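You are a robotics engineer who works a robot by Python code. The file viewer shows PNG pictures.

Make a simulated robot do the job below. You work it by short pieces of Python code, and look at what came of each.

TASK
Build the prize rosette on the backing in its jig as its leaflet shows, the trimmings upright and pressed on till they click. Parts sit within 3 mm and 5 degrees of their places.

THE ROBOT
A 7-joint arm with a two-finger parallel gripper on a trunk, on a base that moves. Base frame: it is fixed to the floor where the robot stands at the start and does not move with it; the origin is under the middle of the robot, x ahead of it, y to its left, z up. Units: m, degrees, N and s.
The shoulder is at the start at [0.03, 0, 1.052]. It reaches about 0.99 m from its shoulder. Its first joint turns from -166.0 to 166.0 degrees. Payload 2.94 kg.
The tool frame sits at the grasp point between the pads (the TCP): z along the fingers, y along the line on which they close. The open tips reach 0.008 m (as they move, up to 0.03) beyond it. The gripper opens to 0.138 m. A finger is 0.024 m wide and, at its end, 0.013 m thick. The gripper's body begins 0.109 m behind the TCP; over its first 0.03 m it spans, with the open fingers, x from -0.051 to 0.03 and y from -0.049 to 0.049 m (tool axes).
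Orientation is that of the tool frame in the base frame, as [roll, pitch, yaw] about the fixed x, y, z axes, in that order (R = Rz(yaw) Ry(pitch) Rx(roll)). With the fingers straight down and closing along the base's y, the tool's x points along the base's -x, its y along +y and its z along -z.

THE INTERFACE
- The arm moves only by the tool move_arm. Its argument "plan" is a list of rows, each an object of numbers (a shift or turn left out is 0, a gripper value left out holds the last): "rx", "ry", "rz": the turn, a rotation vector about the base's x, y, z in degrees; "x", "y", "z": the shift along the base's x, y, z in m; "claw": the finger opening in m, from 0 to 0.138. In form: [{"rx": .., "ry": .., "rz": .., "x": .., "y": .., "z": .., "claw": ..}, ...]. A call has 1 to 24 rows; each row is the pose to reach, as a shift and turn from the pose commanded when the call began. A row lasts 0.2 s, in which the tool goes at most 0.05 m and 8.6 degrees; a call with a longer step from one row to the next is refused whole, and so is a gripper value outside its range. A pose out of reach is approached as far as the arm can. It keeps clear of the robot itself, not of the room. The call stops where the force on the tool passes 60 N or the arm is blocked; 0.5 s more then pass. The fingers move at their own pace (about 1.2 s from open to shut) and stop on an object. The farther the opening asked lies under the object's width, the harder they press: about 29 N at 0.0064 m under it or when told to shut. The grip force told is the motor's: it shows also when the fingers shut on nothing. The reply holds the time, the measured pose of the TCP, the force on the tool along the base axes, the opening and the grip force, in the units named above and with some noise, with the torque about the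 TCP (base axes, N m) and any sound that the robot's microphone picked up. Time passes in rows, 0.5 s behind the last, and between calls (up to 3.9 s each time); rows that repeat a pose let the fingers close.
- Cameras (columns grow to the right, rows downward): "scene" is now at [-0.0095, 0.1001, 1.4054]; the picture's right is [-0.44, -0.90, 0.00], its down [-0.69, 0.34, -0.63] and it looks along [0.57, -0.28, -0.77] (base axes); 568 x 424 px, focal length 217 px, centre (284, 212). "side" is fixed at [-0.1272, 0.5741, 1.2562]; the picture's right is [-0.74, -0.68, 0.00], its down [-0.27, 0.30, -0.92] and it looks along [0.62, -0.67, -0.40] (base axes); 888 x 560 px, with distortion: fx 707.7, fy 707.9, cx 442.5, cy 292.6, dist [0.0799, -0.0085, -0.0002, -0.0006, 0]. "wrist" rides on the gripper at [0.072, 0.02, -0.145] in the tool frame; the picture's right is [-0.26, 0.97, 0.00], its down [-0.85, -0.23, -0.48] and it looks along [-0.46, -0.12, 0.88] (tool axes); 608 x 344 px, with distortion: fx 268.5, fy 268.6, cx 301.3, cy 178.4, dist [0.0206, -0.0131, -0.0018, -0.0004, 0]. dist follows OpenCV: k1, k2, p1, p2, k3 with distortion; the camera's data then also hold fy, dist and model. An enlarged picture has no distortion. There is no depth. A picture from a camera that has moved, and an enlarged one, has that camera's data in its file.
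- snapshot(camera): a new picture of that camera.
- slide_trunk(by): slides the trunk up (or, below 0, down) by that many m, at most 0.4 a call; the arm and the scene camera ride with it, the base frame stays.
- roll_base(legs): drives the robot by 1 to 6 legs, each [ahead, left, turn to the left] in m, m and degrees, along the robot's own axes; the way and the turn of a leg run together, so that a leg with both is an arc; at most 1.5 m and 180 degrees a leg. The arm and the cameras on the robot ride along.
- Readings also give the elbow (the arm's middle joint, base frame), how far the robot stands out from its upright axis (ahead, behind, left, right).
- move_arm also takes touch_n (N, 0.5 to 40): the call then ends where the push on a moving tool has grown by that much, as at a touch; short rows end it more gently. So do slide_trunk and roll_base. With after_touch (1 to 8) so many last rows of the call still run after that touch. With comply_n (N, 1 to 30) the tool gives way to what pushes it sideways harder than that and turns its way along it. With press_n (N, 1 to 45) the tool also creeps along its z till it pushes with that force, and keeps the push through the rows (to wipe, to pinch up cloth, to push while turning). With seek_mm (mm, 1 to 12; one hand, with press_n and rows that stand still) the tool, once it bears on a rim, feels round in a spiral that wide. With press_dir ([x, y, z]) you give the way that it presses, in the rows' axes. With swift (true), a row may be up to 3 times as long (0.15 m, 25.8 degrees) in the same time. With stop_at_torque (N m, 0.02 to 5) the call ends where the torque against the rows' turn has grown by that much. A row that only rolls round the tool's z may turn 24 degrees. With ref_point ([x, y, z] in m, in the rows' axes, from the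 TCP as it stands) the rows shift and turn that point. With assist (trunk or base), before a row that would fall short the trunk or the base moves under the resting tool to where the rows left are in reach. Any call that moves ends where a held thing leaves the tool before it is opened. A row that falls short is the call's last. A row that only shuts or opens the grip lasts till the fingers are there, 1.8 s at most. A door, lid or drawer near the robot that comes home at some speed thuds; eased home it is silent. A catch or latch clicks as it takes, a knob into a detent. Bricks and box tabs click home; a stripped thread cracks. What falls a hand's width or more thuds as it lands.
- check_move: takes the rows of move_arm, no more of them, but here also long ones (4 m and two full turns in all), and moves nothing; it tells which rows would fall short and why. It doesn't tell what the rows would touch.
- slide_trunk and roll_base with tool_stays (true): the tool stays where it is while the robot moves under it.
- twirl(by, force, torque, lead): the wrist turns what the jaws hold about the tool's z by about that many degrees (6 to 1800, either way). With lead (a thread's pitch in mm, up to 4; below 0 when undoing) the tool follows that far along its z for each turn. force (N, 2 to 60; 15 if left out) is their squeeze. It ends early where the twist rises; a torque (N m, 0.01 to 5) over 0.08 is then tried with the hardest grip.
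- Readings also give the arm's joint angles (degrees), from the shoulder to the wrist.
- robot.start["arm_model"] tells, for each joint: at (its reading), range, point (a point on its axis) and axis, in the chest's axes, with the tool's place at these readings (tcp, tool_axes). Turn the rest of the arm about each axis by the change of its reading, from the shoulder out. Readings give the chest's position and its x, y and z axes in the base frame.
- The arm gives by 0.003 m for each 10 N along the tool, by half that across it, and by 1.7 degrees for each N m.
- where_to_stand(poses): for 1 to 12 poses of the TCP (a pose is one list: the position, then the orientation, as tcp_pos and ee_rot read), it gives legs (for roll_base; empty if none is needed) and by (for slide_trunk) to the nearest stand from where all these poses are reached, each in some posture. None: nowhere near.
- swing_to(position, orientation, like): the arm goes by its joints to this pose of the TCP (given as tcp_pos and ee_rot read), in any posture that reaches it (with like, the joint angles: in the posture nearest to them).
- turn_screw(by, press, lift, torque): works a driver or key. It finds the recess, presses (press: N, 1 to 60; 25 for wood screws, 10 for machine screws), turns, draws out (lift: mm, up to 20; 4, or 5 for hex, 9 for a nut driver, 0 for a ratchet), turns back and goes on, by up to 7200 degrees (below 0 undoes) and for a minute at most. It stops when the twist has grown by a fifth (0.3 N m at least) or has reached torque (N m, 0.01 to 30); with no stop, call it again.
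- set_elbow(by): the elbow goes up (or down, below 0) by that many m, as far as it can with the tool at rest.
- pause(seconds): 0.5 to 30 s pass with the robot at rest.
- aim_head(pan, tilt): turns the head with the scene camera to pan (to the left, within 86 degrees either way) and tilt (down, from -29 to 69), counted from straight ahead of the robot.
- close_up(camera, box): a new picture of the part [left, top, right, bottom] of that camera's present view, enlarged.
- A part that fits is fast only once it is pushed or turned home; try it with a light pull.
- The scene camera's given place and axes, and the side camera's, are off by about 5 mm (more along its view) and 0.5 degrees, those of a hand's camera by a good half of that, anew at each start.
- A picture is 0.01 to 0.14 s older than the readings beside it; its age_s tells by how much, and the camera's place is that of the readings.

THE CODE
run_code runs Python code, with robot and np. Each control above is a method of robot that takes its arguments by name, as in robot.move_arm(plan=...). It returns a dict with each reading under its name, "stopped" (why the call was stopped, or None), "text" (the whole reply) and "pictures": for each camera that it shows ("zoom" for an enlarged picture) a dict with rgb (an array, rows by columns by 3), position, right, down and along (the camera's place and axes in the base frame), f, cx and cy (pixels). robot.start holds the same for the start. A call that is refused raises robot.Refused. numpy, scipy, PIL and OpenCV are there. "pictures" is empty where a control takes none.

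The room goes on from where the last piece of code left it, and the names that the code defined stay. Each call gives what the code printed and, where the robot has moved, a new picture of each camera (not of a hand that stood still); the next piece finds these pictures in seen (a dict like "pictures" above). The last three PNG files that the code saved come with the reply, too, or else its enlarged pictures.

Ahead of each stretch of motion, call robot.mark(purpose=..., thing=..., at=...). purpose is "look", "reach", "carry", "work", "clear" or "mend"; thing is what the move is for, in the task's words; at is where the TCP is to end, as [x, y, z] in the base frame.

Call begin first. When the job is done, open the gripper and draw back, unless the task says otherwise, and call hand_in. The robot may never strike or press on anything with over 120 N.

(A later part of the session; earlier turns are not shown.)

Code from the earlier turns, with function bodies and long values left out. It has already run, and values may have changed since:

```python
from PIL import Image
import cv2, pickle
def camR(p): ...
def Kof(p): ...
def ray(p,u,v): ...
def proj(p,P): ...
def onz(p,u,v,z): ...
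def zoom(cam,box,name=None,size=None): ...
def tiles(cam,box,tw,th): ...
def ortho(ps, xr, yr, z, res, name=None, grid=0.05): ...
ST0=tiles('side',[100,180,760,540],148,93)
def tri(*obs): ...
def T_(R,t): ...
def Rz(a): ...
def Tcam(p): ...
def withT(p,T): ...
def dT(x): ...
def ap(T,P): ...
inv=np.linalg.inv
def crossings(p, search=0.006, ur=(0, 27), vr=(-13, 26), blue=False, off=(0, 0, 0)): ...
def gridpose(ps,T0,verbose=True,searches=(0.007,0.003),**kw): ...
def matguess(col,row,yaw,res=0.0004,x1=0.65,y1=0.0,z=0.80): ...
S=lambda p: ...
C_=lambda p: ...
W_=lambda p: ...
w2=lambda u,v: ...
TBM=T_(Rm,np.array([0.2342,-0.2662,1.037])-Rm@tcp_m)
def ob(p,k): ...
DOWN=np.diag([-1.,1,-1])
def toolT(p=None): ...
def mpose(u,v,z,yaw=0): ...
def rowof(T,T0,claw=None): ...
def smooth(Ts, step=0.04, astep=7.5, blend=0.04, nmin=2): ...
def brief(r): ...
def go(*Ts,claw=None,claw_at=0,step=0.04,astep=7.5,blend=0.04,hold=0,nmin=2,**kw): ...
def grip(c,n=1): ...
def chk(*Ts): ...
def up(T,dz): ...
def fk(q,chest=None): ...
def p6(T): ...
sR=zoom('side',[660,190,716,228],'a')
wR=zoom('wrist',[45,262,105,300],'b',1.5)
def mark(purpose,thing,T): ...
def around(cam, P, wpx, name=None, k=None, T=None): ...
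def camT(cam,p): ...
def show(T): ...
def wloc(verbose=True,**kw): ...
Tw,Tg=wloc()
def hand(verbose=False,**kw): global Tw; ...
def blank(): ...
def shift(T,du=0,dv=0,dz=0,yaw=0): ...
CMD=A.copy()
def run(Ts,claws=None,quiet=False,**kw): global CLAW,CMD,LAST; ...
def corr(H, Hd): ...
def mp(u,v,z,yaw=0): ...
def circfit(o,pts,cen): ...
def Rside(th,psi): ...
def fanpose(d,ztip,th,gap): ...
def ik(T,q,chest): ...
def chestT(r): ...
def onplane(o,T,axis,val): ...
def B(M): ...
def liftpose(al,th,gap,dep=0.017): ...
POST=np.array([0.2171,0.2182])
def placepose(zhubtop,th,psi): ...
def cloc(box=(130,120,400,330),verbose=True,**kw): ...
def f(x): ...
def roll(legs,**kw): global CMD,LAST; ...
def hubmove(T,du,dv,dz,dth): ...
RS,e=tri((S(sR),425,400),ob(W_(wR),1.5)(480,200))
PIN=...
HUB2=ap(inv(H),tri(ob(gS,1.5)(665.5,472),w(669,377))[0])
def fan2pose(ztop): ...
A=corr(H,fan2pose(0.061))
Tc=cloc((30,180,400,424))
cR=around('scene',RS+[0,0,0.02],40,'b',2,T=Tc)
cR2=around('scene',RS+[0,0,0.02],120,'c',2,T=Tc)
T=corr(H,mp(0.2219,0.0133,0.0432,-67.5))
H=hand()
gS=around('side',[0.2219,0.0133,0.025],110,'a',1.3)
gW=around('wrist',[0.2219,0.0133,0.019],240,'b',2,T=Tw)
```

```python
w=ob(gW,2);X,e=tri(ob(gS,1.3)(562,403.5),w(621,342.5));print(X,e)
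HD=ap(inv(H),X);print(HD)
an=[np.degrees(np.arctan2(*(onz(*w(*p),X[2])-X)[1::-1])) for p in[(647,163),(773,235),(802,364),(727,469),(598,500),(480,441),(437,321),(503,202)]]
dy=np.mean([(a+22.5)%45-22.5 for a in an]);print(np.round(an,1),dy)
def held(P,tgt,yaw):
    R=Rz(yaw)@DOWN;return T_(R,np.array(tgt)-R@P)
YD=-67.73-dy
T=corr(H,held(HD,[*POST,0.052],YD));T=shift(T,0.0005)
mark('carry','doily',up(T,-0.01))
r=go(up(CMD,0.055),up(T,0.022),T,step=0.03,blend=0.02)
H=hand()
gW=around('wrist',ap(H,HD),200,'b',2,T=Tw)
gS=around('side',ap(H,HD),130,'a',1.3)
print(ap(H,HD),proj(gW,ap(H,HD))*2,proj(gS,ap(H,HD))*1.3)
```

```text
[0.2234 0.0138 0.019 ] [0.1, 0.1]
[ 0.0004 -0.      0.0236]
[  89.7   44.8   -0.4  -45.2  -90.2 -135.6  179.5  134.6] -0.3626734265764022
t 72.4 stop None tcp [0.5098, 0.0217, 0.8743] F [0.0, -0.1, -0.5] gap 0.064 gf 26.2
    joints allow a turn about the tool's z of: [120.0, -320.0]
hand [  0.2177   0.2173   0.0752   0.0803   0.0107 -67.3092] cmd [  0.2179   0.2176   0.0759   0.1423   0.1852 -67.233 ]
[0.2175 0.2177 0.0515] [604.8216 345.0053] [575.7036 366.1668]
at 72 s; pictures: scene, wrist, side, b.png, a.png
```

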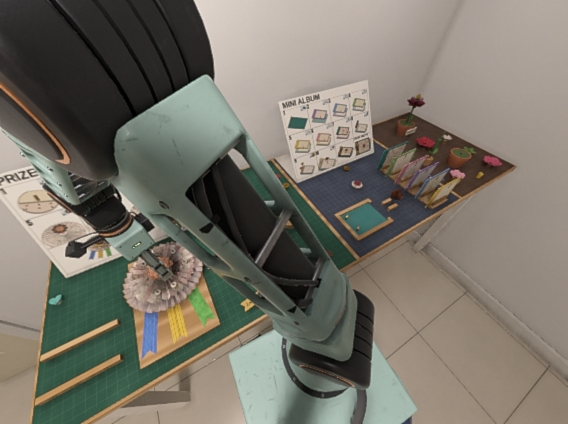

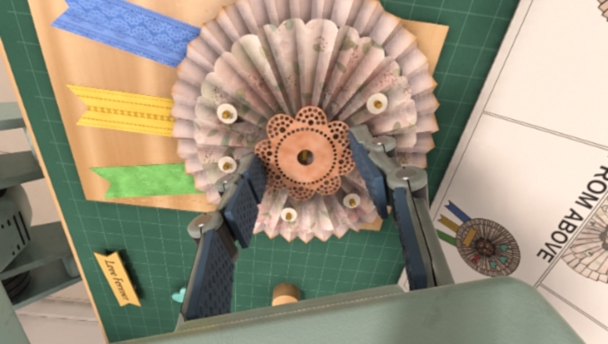

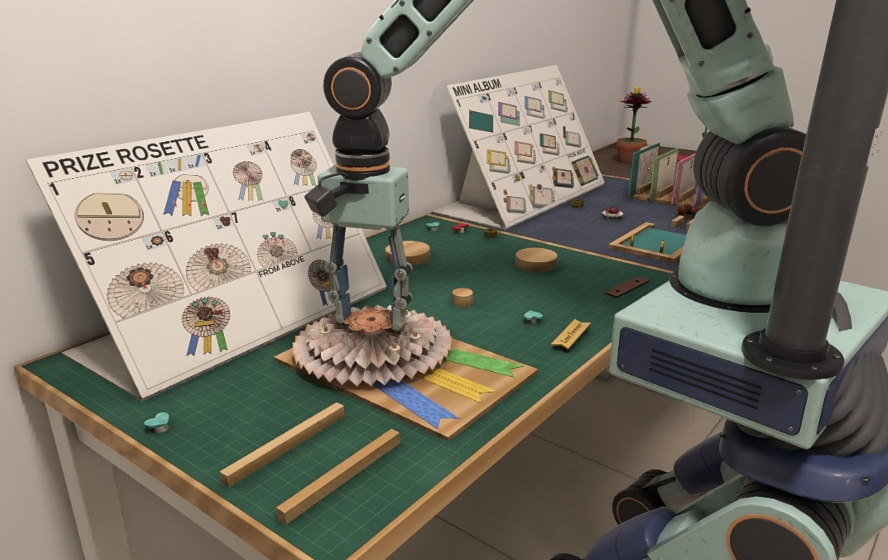

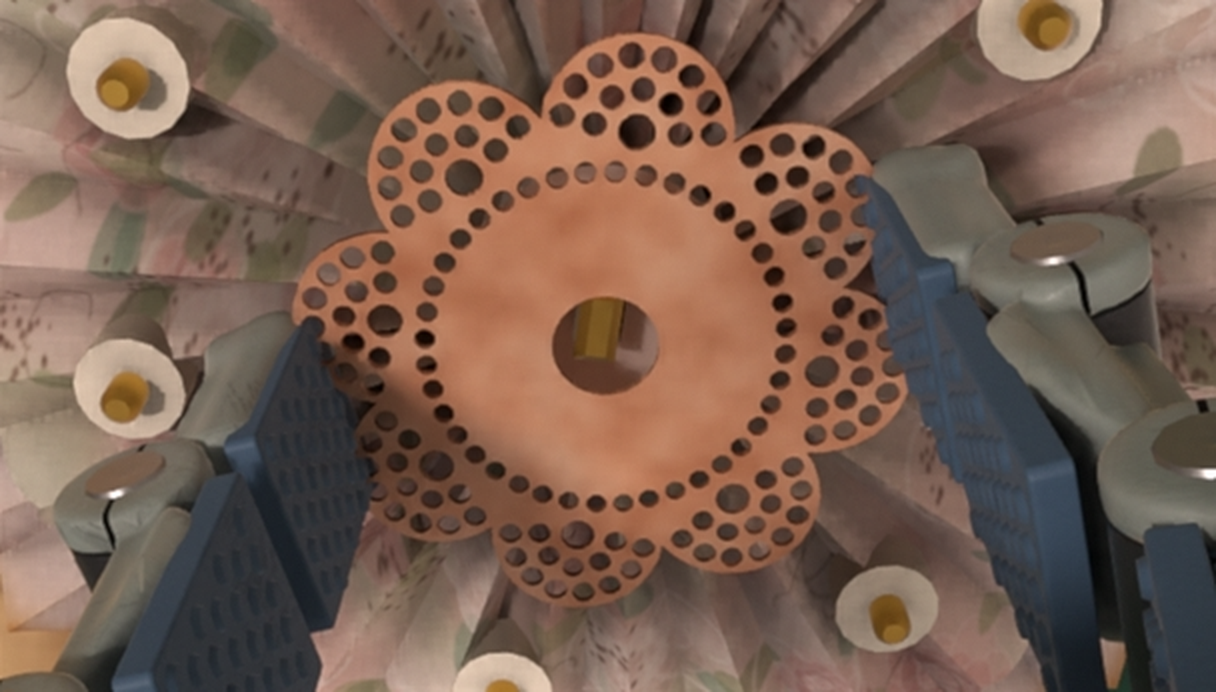

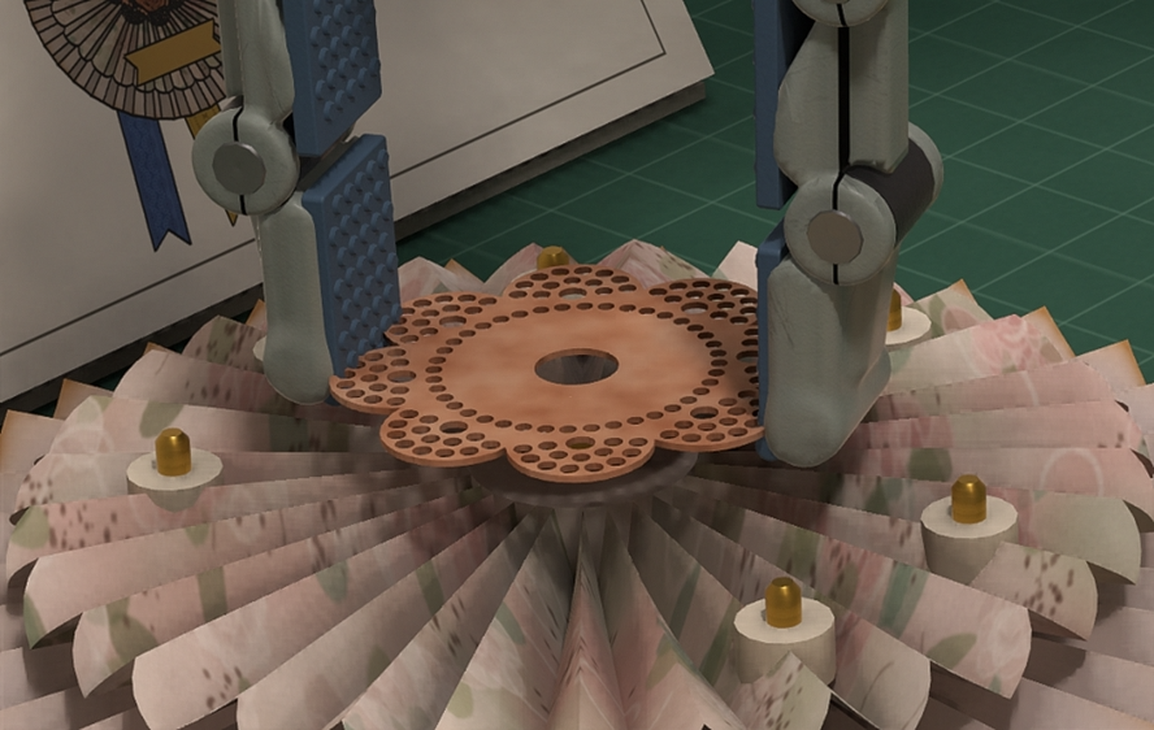

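```python
A=shift(CMD,-0.0003,0.0004,-0.002)
r=go(A,up(A,-0.0078),step=0.003,blend=0.001,touch_n=3)
H=hand();print(ap(H,HD))
mark('clear','doily',up(CMD,0.05))
r=grip(0.074)
gW=around('wrist',[*POST,0.038],240,'a',1.8,T=Tw)
# leaflet plane
LB=np.array([0.3500,0.046,0.005]);LT=np.array([0.5005,0.046,0.2638]);eu=(LT-LB)/np.linalg.norm(LT-LB);ev=np.array([0,1.,0])
def leaf(ps,vr,ur,res,name):
    Vv,Uu=np.meshgrid(np.arange(vr[1],vr[0],-res),np.arange(ur[1],ur[0],-res));P=LB+Uu[...,None]*eu+Vv[...,None]*ev
    out=np.zeros(Uu.shape+(3,),np.uint8)
    for p in ps:
        uv=proj(p,P).astype(np.float32);h,w=p['rgb'].shape[:2];m=(uv[...,0]>=0)&(uv[...,0]<=w-1)&(uv[...,1]>=0)&(uv[...,1]<=h-1)
        if m.any():out[m]=cv2.remap(p['rgb'],uv[...,0],uv[...,1],cv2.INTER_CUBIC)[m]
    Image.fromarray(np.clip(out*1.25,0,255).astype(np.uint8)).save(name+'.png')
wL=withT(zoom('wrist',[435,195,545,285]),Tw)
leaf([wL],(0.06,0.15),(0.015,0.105),0.00009,'b')
leaf([S(p) for p in ST0],(0.06,0.15),(0.015,0.105),0.00009,'c')
```

```text
t 73.9 stop None tcp [0.5101, 0.0215, 0.8658] F [-0.7, 0.4, 0.4] gap 0.064 gf 25.5
    joints allow a turn about the tool's z of: [120.0, -320.0]
hand [  0.217    0.2176   0.0661   0.085   -0.0011 -67.3001] cmd [  0.2176   0.218    0.0661   0.1423   0.1852 -67.233 ]
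[0.2169 0.218  0.0425]
t 74.6 stop None tcp [0.5101, 0.0215, 0.8657] F [0.3, -0.1, 0.5] gap 0.0742 gf 0.1
    mean force: [0.15, 0.25, 0.22]
    joints allow a turn about the tool's z of: [120.0, -320.0]
at 75 s; pictures: scene, wrist, side, a.png, b.png, c.png
```

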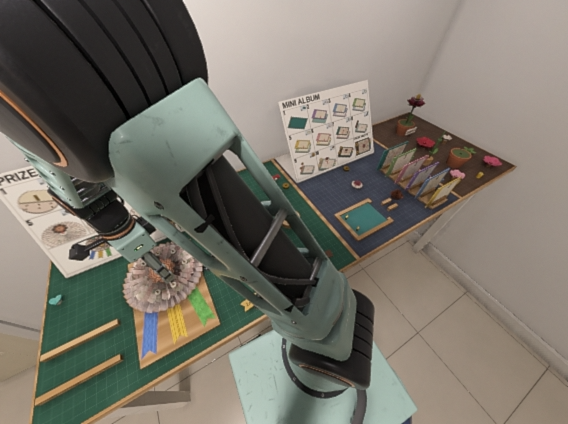

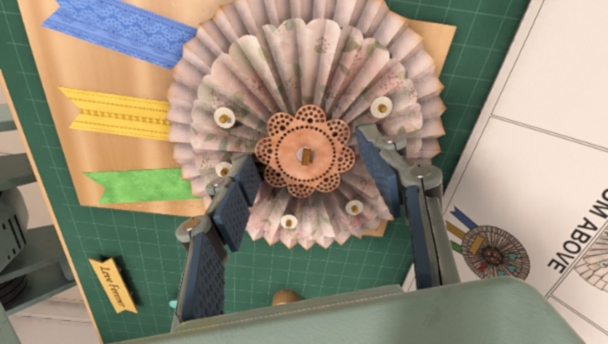

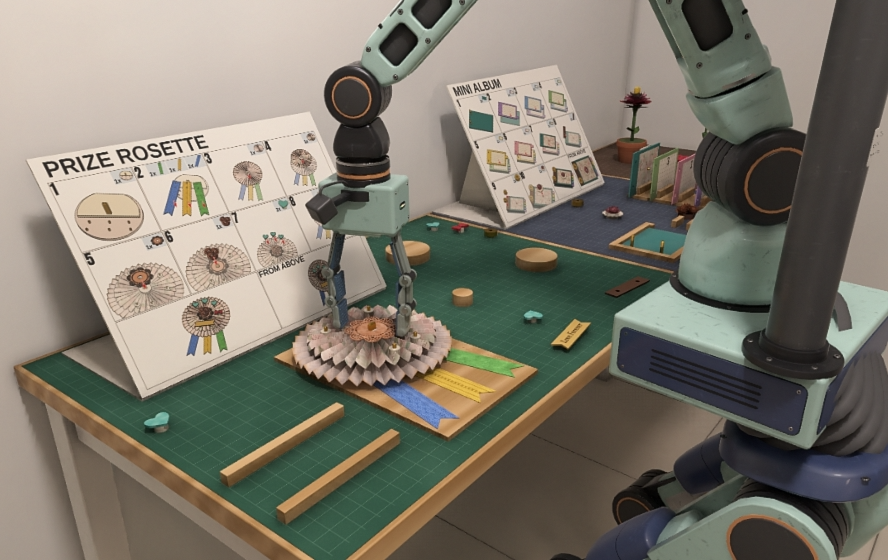

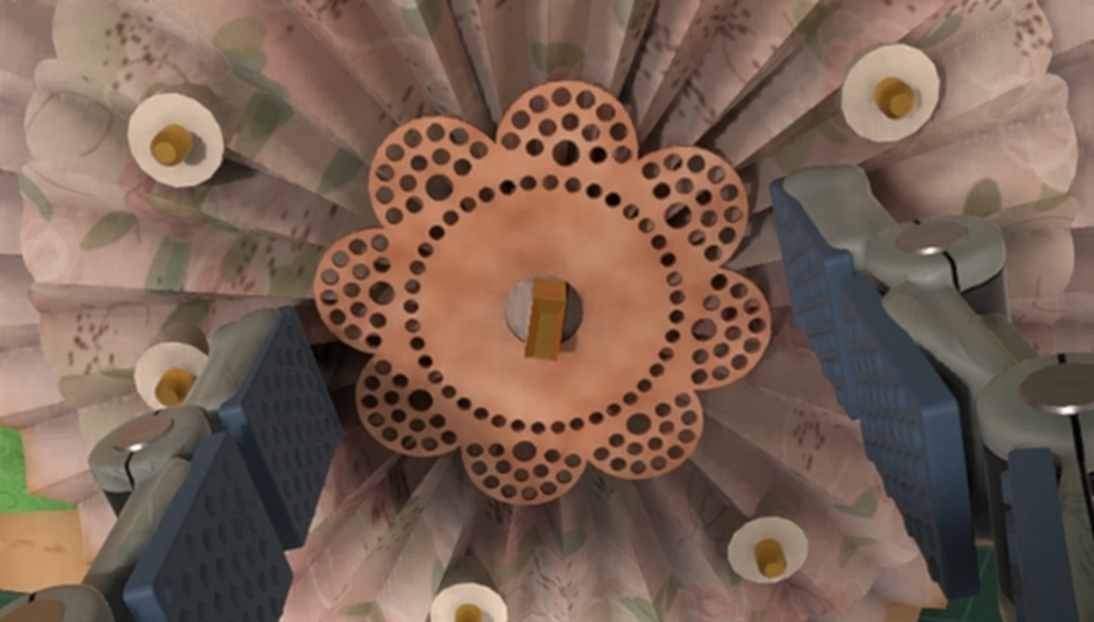

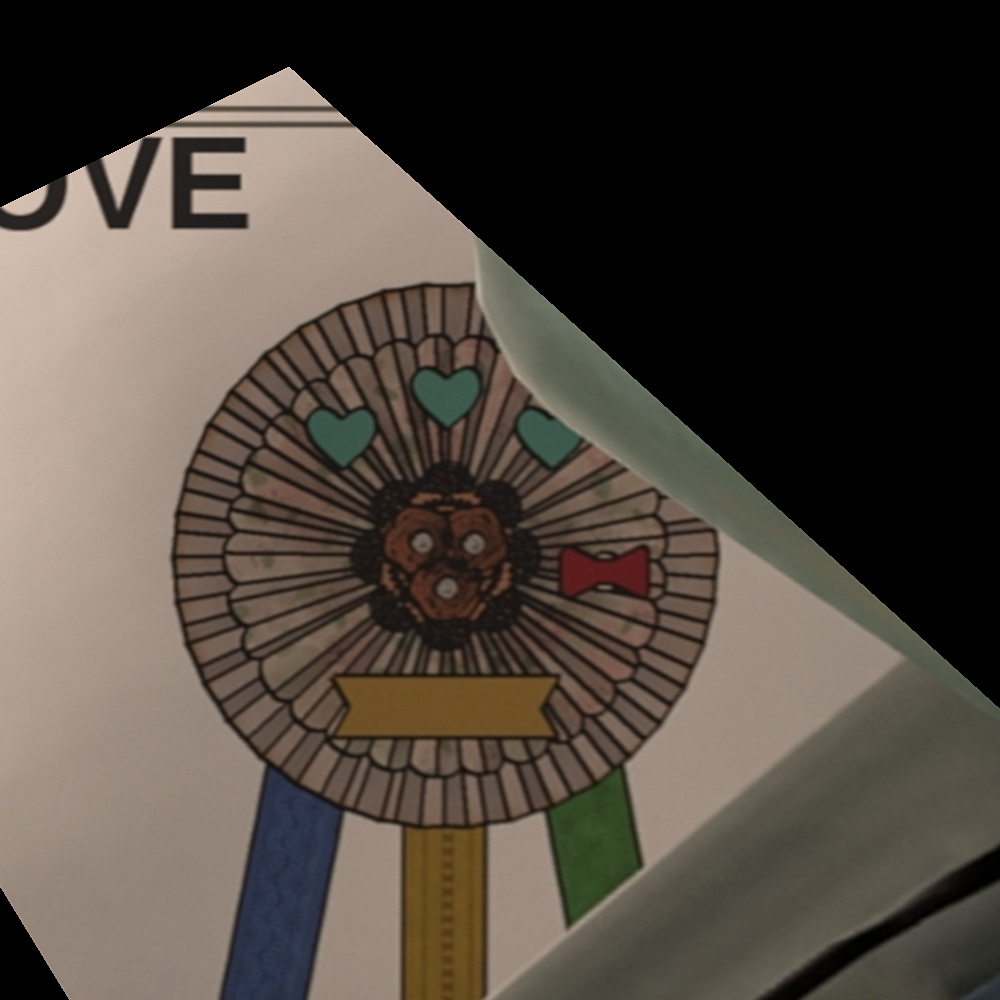

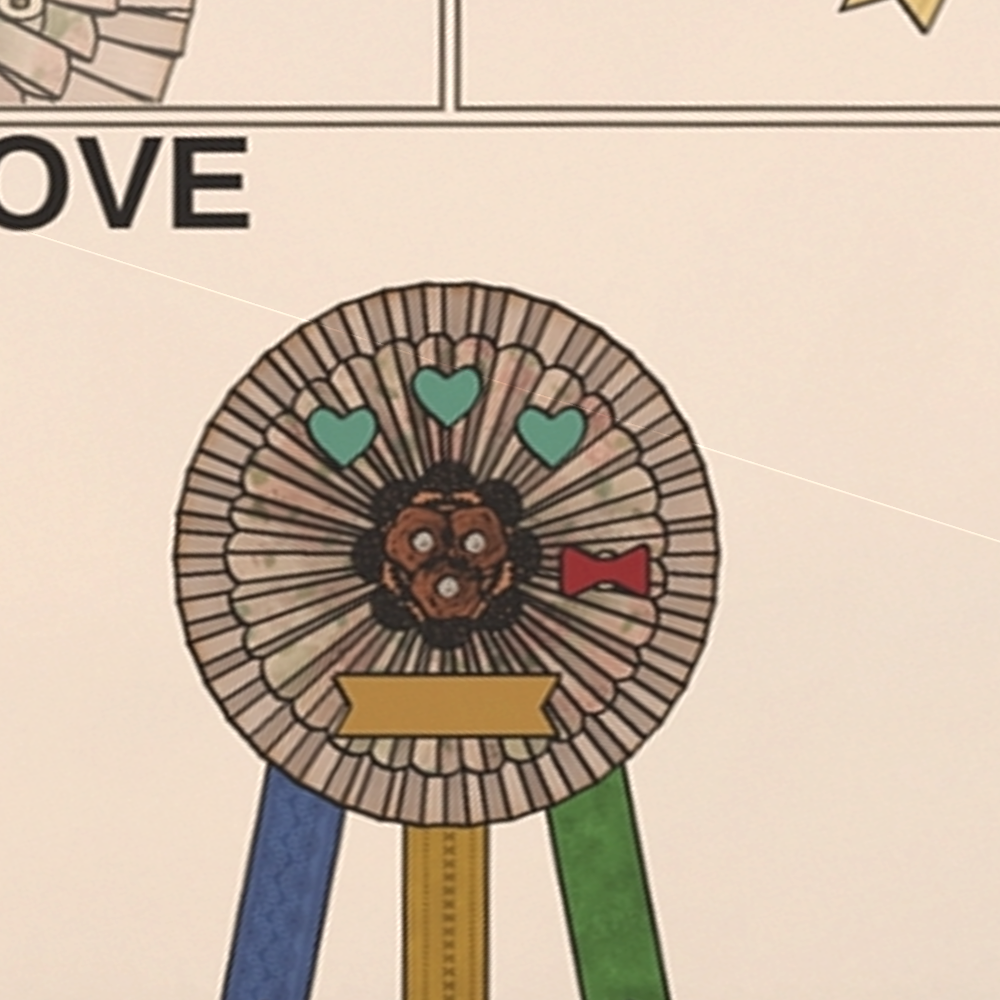

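```python
w=ob(gW,1.8)
for k,p in[('BL',(175,140)),('HL',(890,93)),('HR',(768,549))]:print(k,onz(*w(*p),0.0365),POST+PIN[k])
print('doily',onz(*w(544,311),0.0378))
c=ob(cR,2);w=ob(W_(wR),1.5);s=ob(S(sR),1);c2=ob(cR2,2)
ros=[]
for a,b in[((497,423),(463,322)),((603,378),(357,346)),((663,490),(322,250))]:
    X,e=tri(c(*a),w(*b));ros.append(X);print(X,e)
cen=np.mean(ros,0);print(cen,[np.degrees(np.arctan2(*(x-cen)[1::-1])).round(1) for x in ros])
print('purple page bottom',tri(c(765,381),w(222,310)))
print('pink page bottom',tri(c(490,172),s(210,214)))
print('block',tri(c(414,615),s(392,388)),tri(c(593,765),s(608,431)))
P=tri(c(765,381),w(222,310))[0]
for z in(0.09,0.1,0.11,0.12):print(z,onz(*c2(742,240),z))
_=ortho(cR,(0.06,0.17),(-0.67,-0.55),0.0,0.00015,'a',0.02)
_=ortho(S(sR),(0.06,0.17),(-0.67,-0.55),0.0,0.00015,'b',0.02)
_=ortho(W_(wR),(0.06,0.17),(-0.67,-0.55),0.0,0.00015,'c',0.02)
```

```text
BL [0.1591 0.2374 0.0365] [0.1591 0.2382]
HL [0.2619 0.2577 0.0365] [0.2617 0.2583]
HR [0.262  0.1773 0.0365] [0.2617 0.1781]
doily [0.2168 0.2178 0.0378]
[ 0.1174 -0.5943  0.0223] [0.2, 0.2]
[ 0.1169 -0.614   0.0215] [0.0, 0.0]
[ 0.0984 -0.6039  0.0219] [0.3, 0.3]
[ 0.1109 -0.6041  0.0219] [np.float64(56.4), np.float64(-59.0), np.float64(179.1)]
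purple page bottom (array([ 0.1112, -0.6446,  0.0111]), [0.5, 0.5])
pink page bottom (array([ 0.1602, -0.6476,  0.0086]), [0.1, 0.1])
block (array([ 0.1021, -0.5663,  0.0141]), [0.0, 0.0]) (array([ 0.0721, -0.5663,  0.0138]), [0.0, 0.0])
0.09 [ 0.1171 -0.6633  0.09  ]
0.1 [ 0.1114 -0.6493  0.1   ]
0.11 [ 0.1057 -0.6353  0.11  ]
0.12 [ 0.1    -0.6213  0.12  ]
at 75 s; pictures: a.png, b.png, c.png
```

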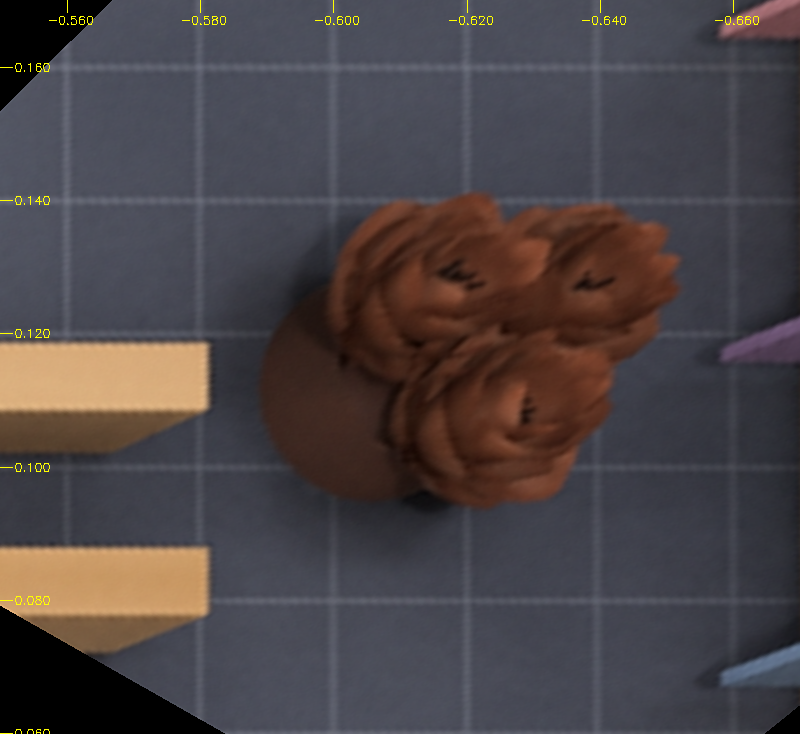

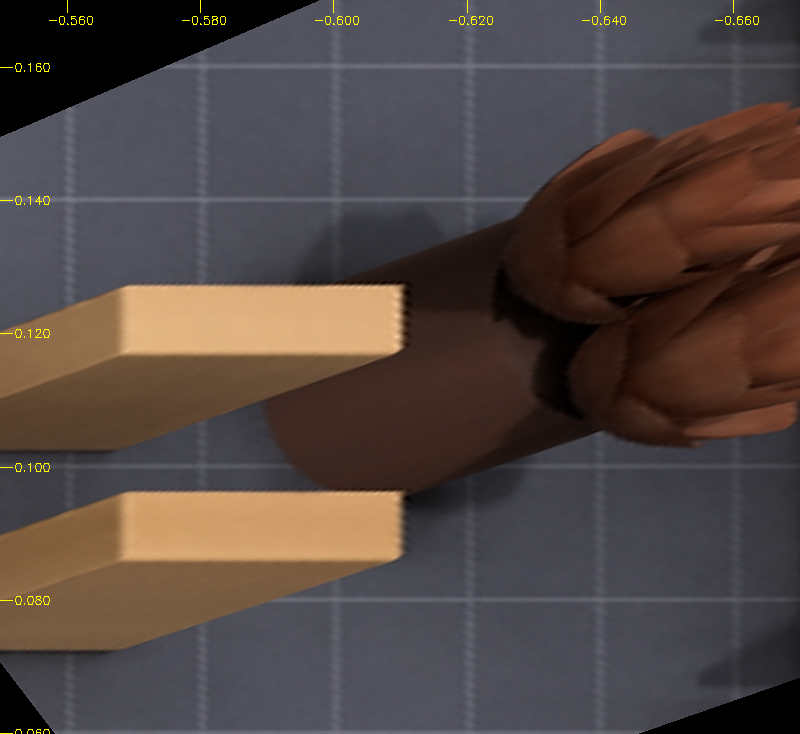

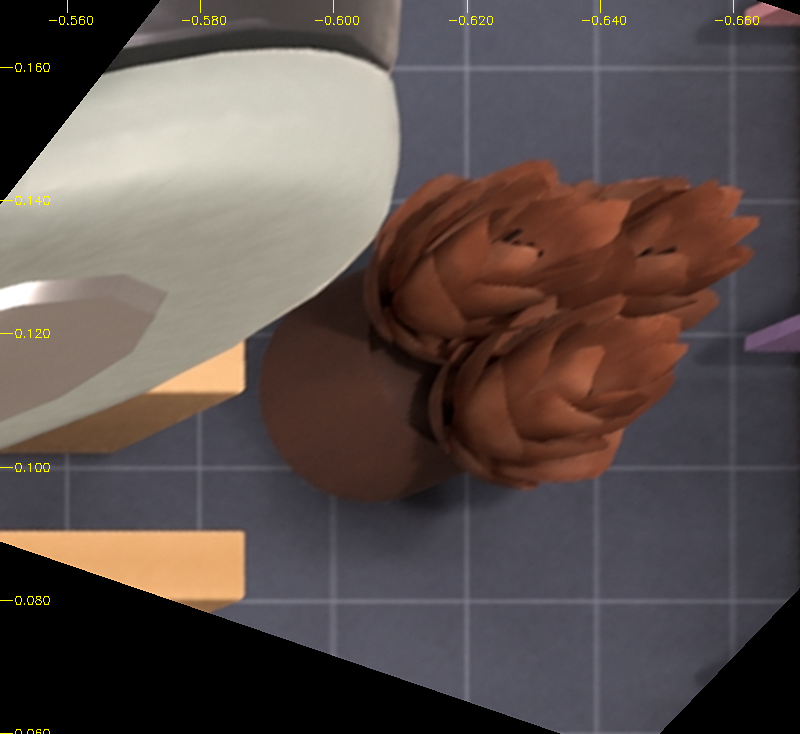

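```python
RS=np.array([0.111,-0.605,0])
T=mpose(RS[0],RS[1],0.068,-90)
mark('reach','rose cluster',up(T,-0.035))
path=smooth([CMD,up(CMD,0.05),up(T,0.04),T],0.045,7.5,0.025)
t=robot.check_move(plan=[rowof(P,CMD) for P in path[-24:]])['text'];print(len(path),t);assert 'every row' in t
cl=[None]*len(path);cl[6]=0.064
r=run(path,cl)
H=hand(True,blue=True,vr=(-45,-16))
gW=around('wrist',RS+[0,0,0.02],130,'b',2,T=Tw)
_=ortho(gW,(0.075,0.147),(-0.641,-0.569),0.02,0.00009,'a',0.02)
gS=around('side',RS+[0,0,0.04],110,'c',1.3)
```

```text
23 every row is in reach
t 79.7 stop None tcp [0.4578, -0.8057, 0.8681] F [-0.1, 0.4, -0.5] gap 0.0644 gf 0.0
    joints allow a turn about the tool's z of: [180.0, -220.0]
n 110 med res mm 0.028 d [ 0.03  0.03 -0.02] [ 0.9 -0.8  0.1]
n 114 med res mm 0.024 d [ 0.  0. -0.] [-0. -0.  0.]
hand [  0.1099  -0.6047   0.0673  -0.1489  -0.052  -90.0012] cmd [  0.111  -0.605   0.068  -0.     -0.    -90.   ]
at 80 s; pictures: scene, wrist, side, b.png, a.png, c.png
```

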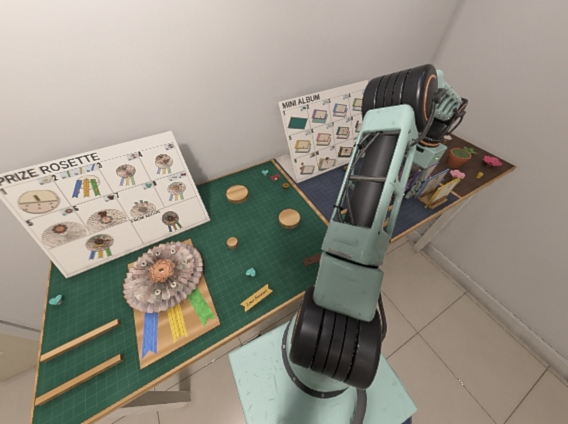

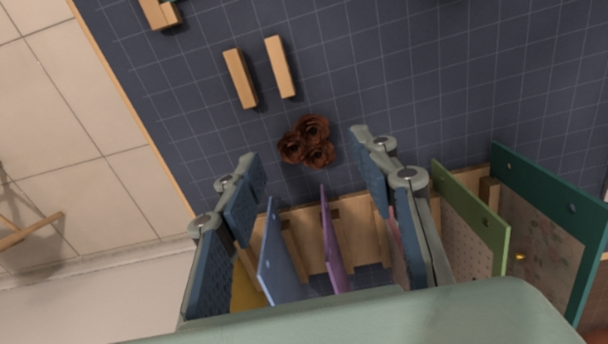

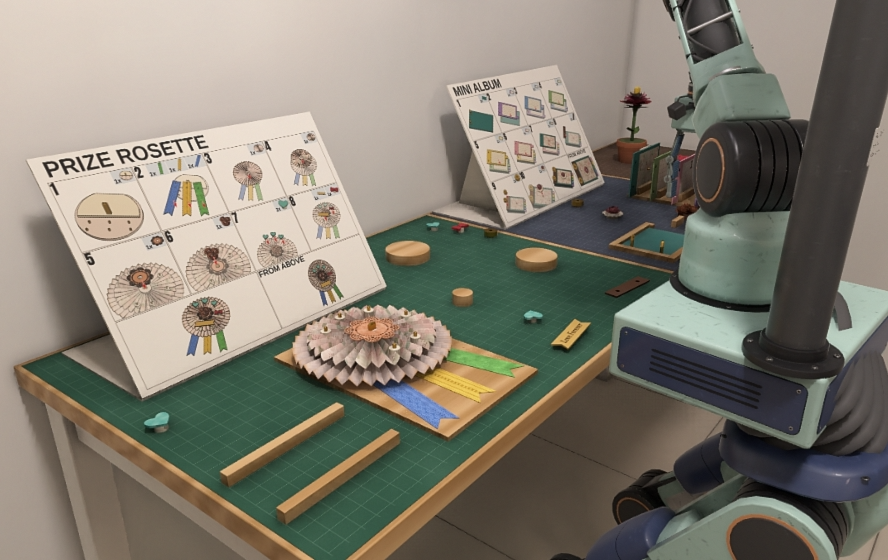

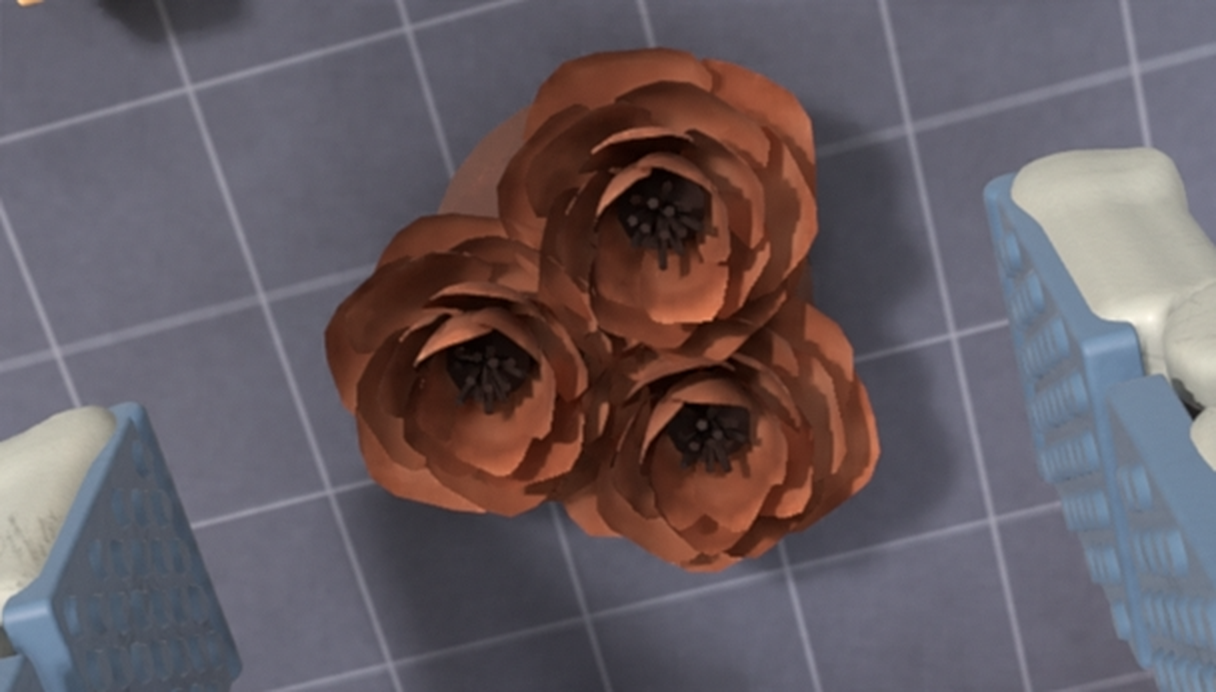

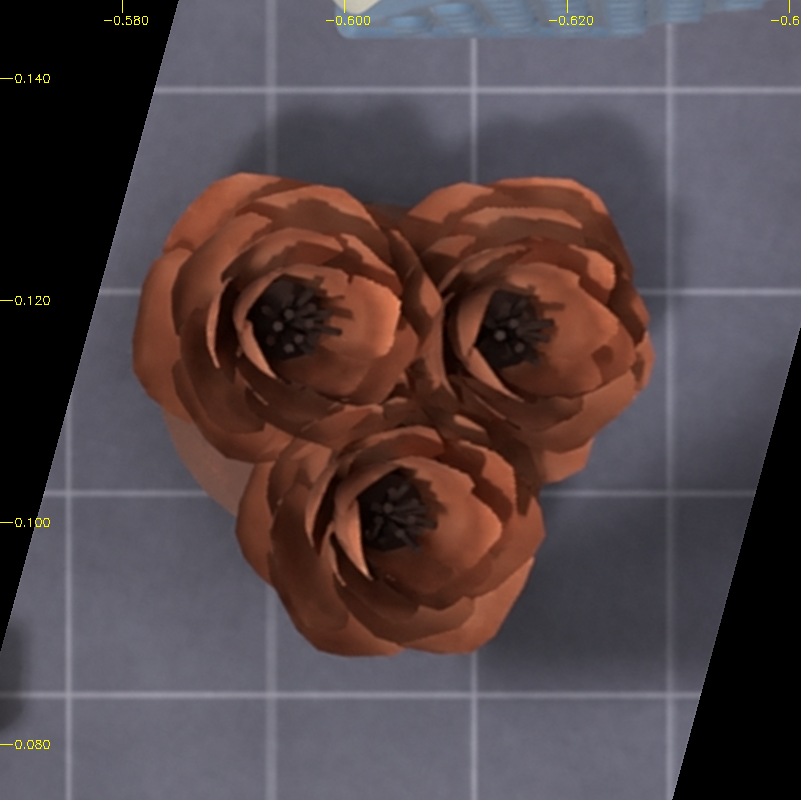

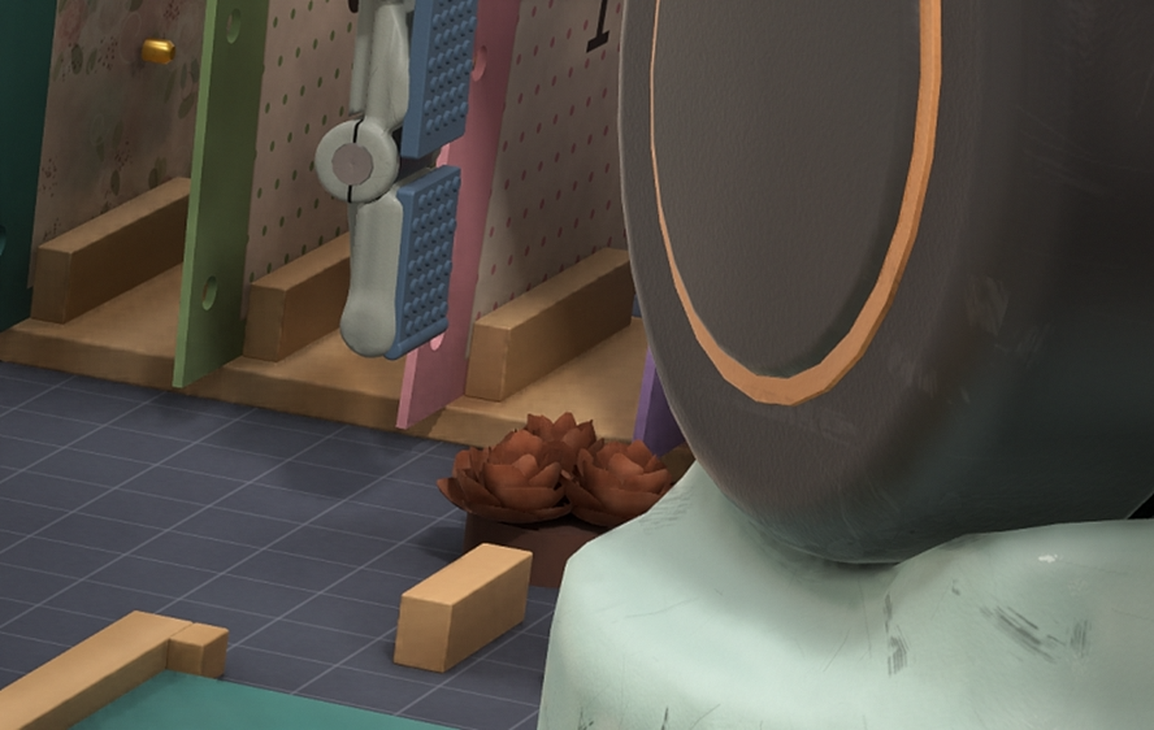

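```python
gRose0=gW
r=go(corr(H,mp(0.1116,-0.6053,0.0335,-90)),step=0.012)
r=grip(0.024,2)
H=hand(blue=True,vr=(-45,-16))
gW=around('wrist',RS+[0,0,0.02],140,'b',2,T=Tw)
_=ortho(gW,(0.075,0.147),(-0.641,-0.569),0.02,0.00009,'a',0.02)
gS=around('side',RS+[0,0,0.02],70,'c',1.3)
```

```text
t 80.9 stop None tcp [0.4596, -0.8067, 0.8324] F [0.4, -0.4, 0.2] gap 0.0644 gf 0.1
    joints allow a turn about the tool's z of: [180.0, -220.0]
t 81.9 stop None tcp [0.4598, -0.8066, 0.8326] F [0.5, -0.4, -0.5] gap 0.0422 gf 28.3
    mean force: [-0.06, 0.03, -0.12]
    joints allow a turn about the tool's z of: [180.0, -220.0]
hand [  0.1119  -0.605    0.0335  -0.221   -0.1642 -89.9599] cmd [  0.1127  -0.6056   0.0342   0.1489   0.052  -89.9987]
at 82 s; pictures: scene, wrist, side, b.png, a.png, c.png
```

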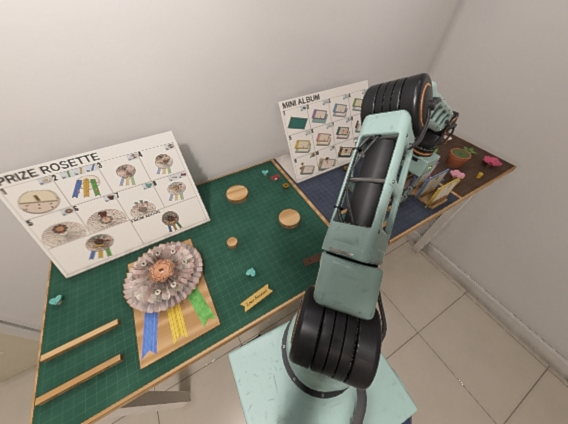

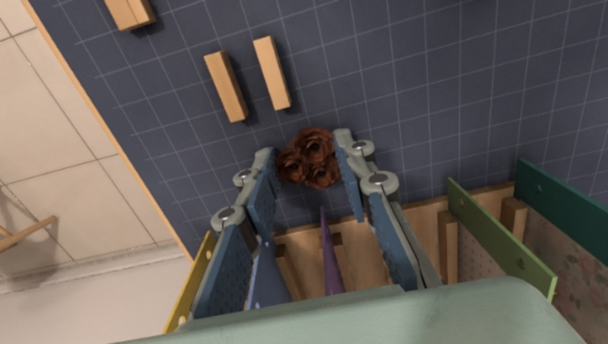

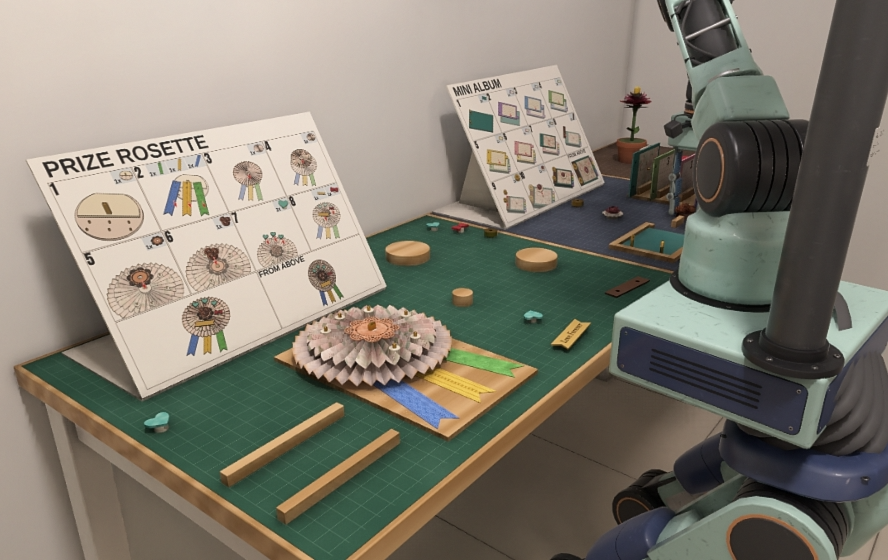

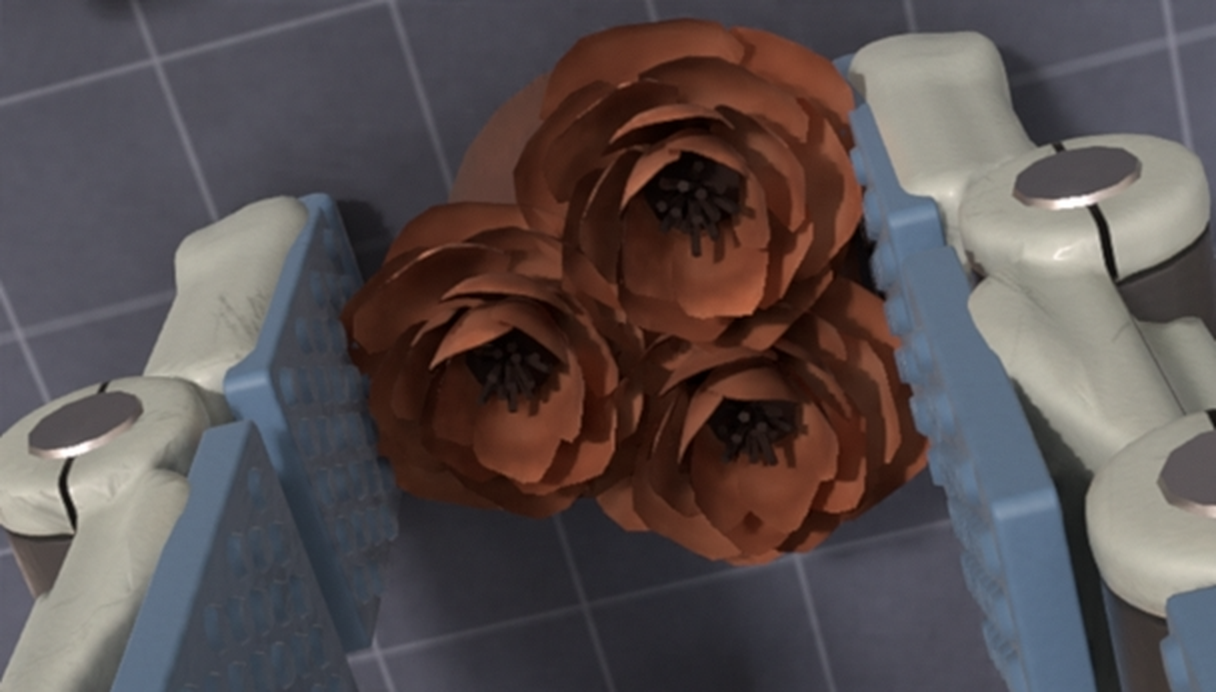

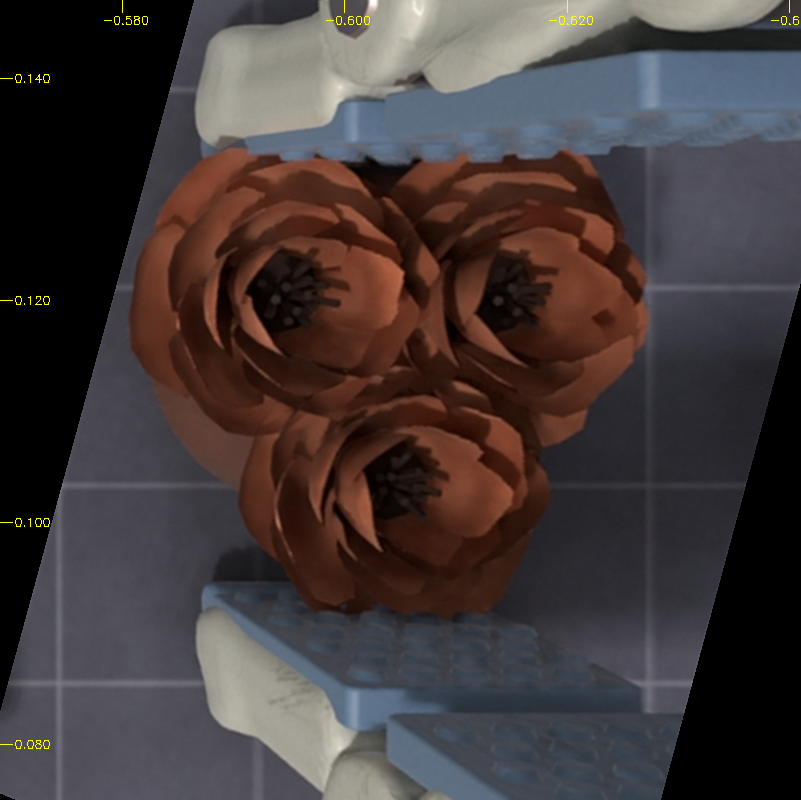

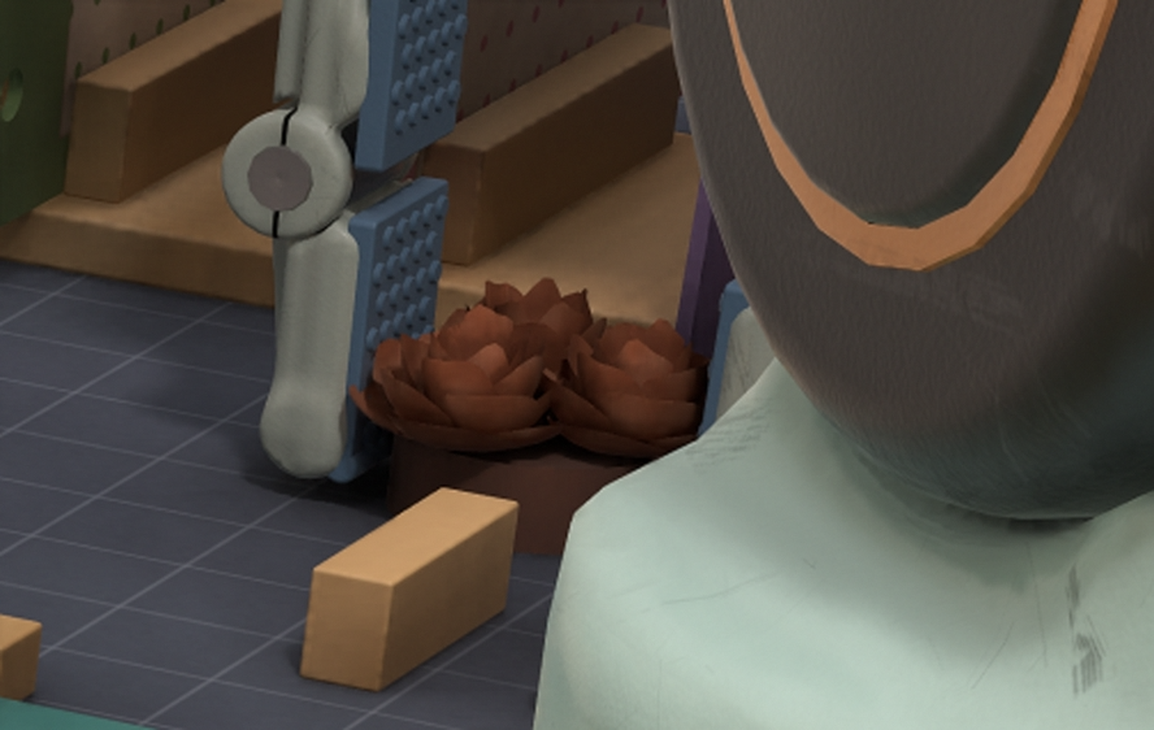

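```python
PR=np.array([0.0,0.0028,0.0335])
T=TBM@held(PR,[*POST,0.051],-90);T=shift(T,0.0006,-0.0002,0.0003)
mark('carry','rose cluster',up(T,-0.013))
r=go(shift(CMD,0,0.004,0.075),up(T,0.025),T,step=0.045,blend=0.025)
H=hand()
Tc=cloc((30,180,400,424),False)
P=ap(H,PR);print(P)
gW=around('wrist',P+[0,0,0.01],140,'b',2,T=Tw)
gS=around('side',P+[0,0,0.008],90,'a',1.3)
gC=around('scene',P+[0,0,0.008],45,'c',2,T=Tc)
```

```text
t 87.0 stop None tcp [0.5049, 0.0219, 0.8848] F [1.2, 0.0, 0.0] gap 0.0422 gf 29.1
    joints allow a turn about the tool's z of: [100.0, -350.0]
hand [  0.2132   0.2176   0.0843   0.0273   0.0326 -90.0466] cmd [  0.2149   0.218    0.0848  -0.      -0.     -90.    ]
[0.216  0.2176 0.0508]
at 87 s; pictures: scene, wrist, side, b.png, a.png, c.png
```

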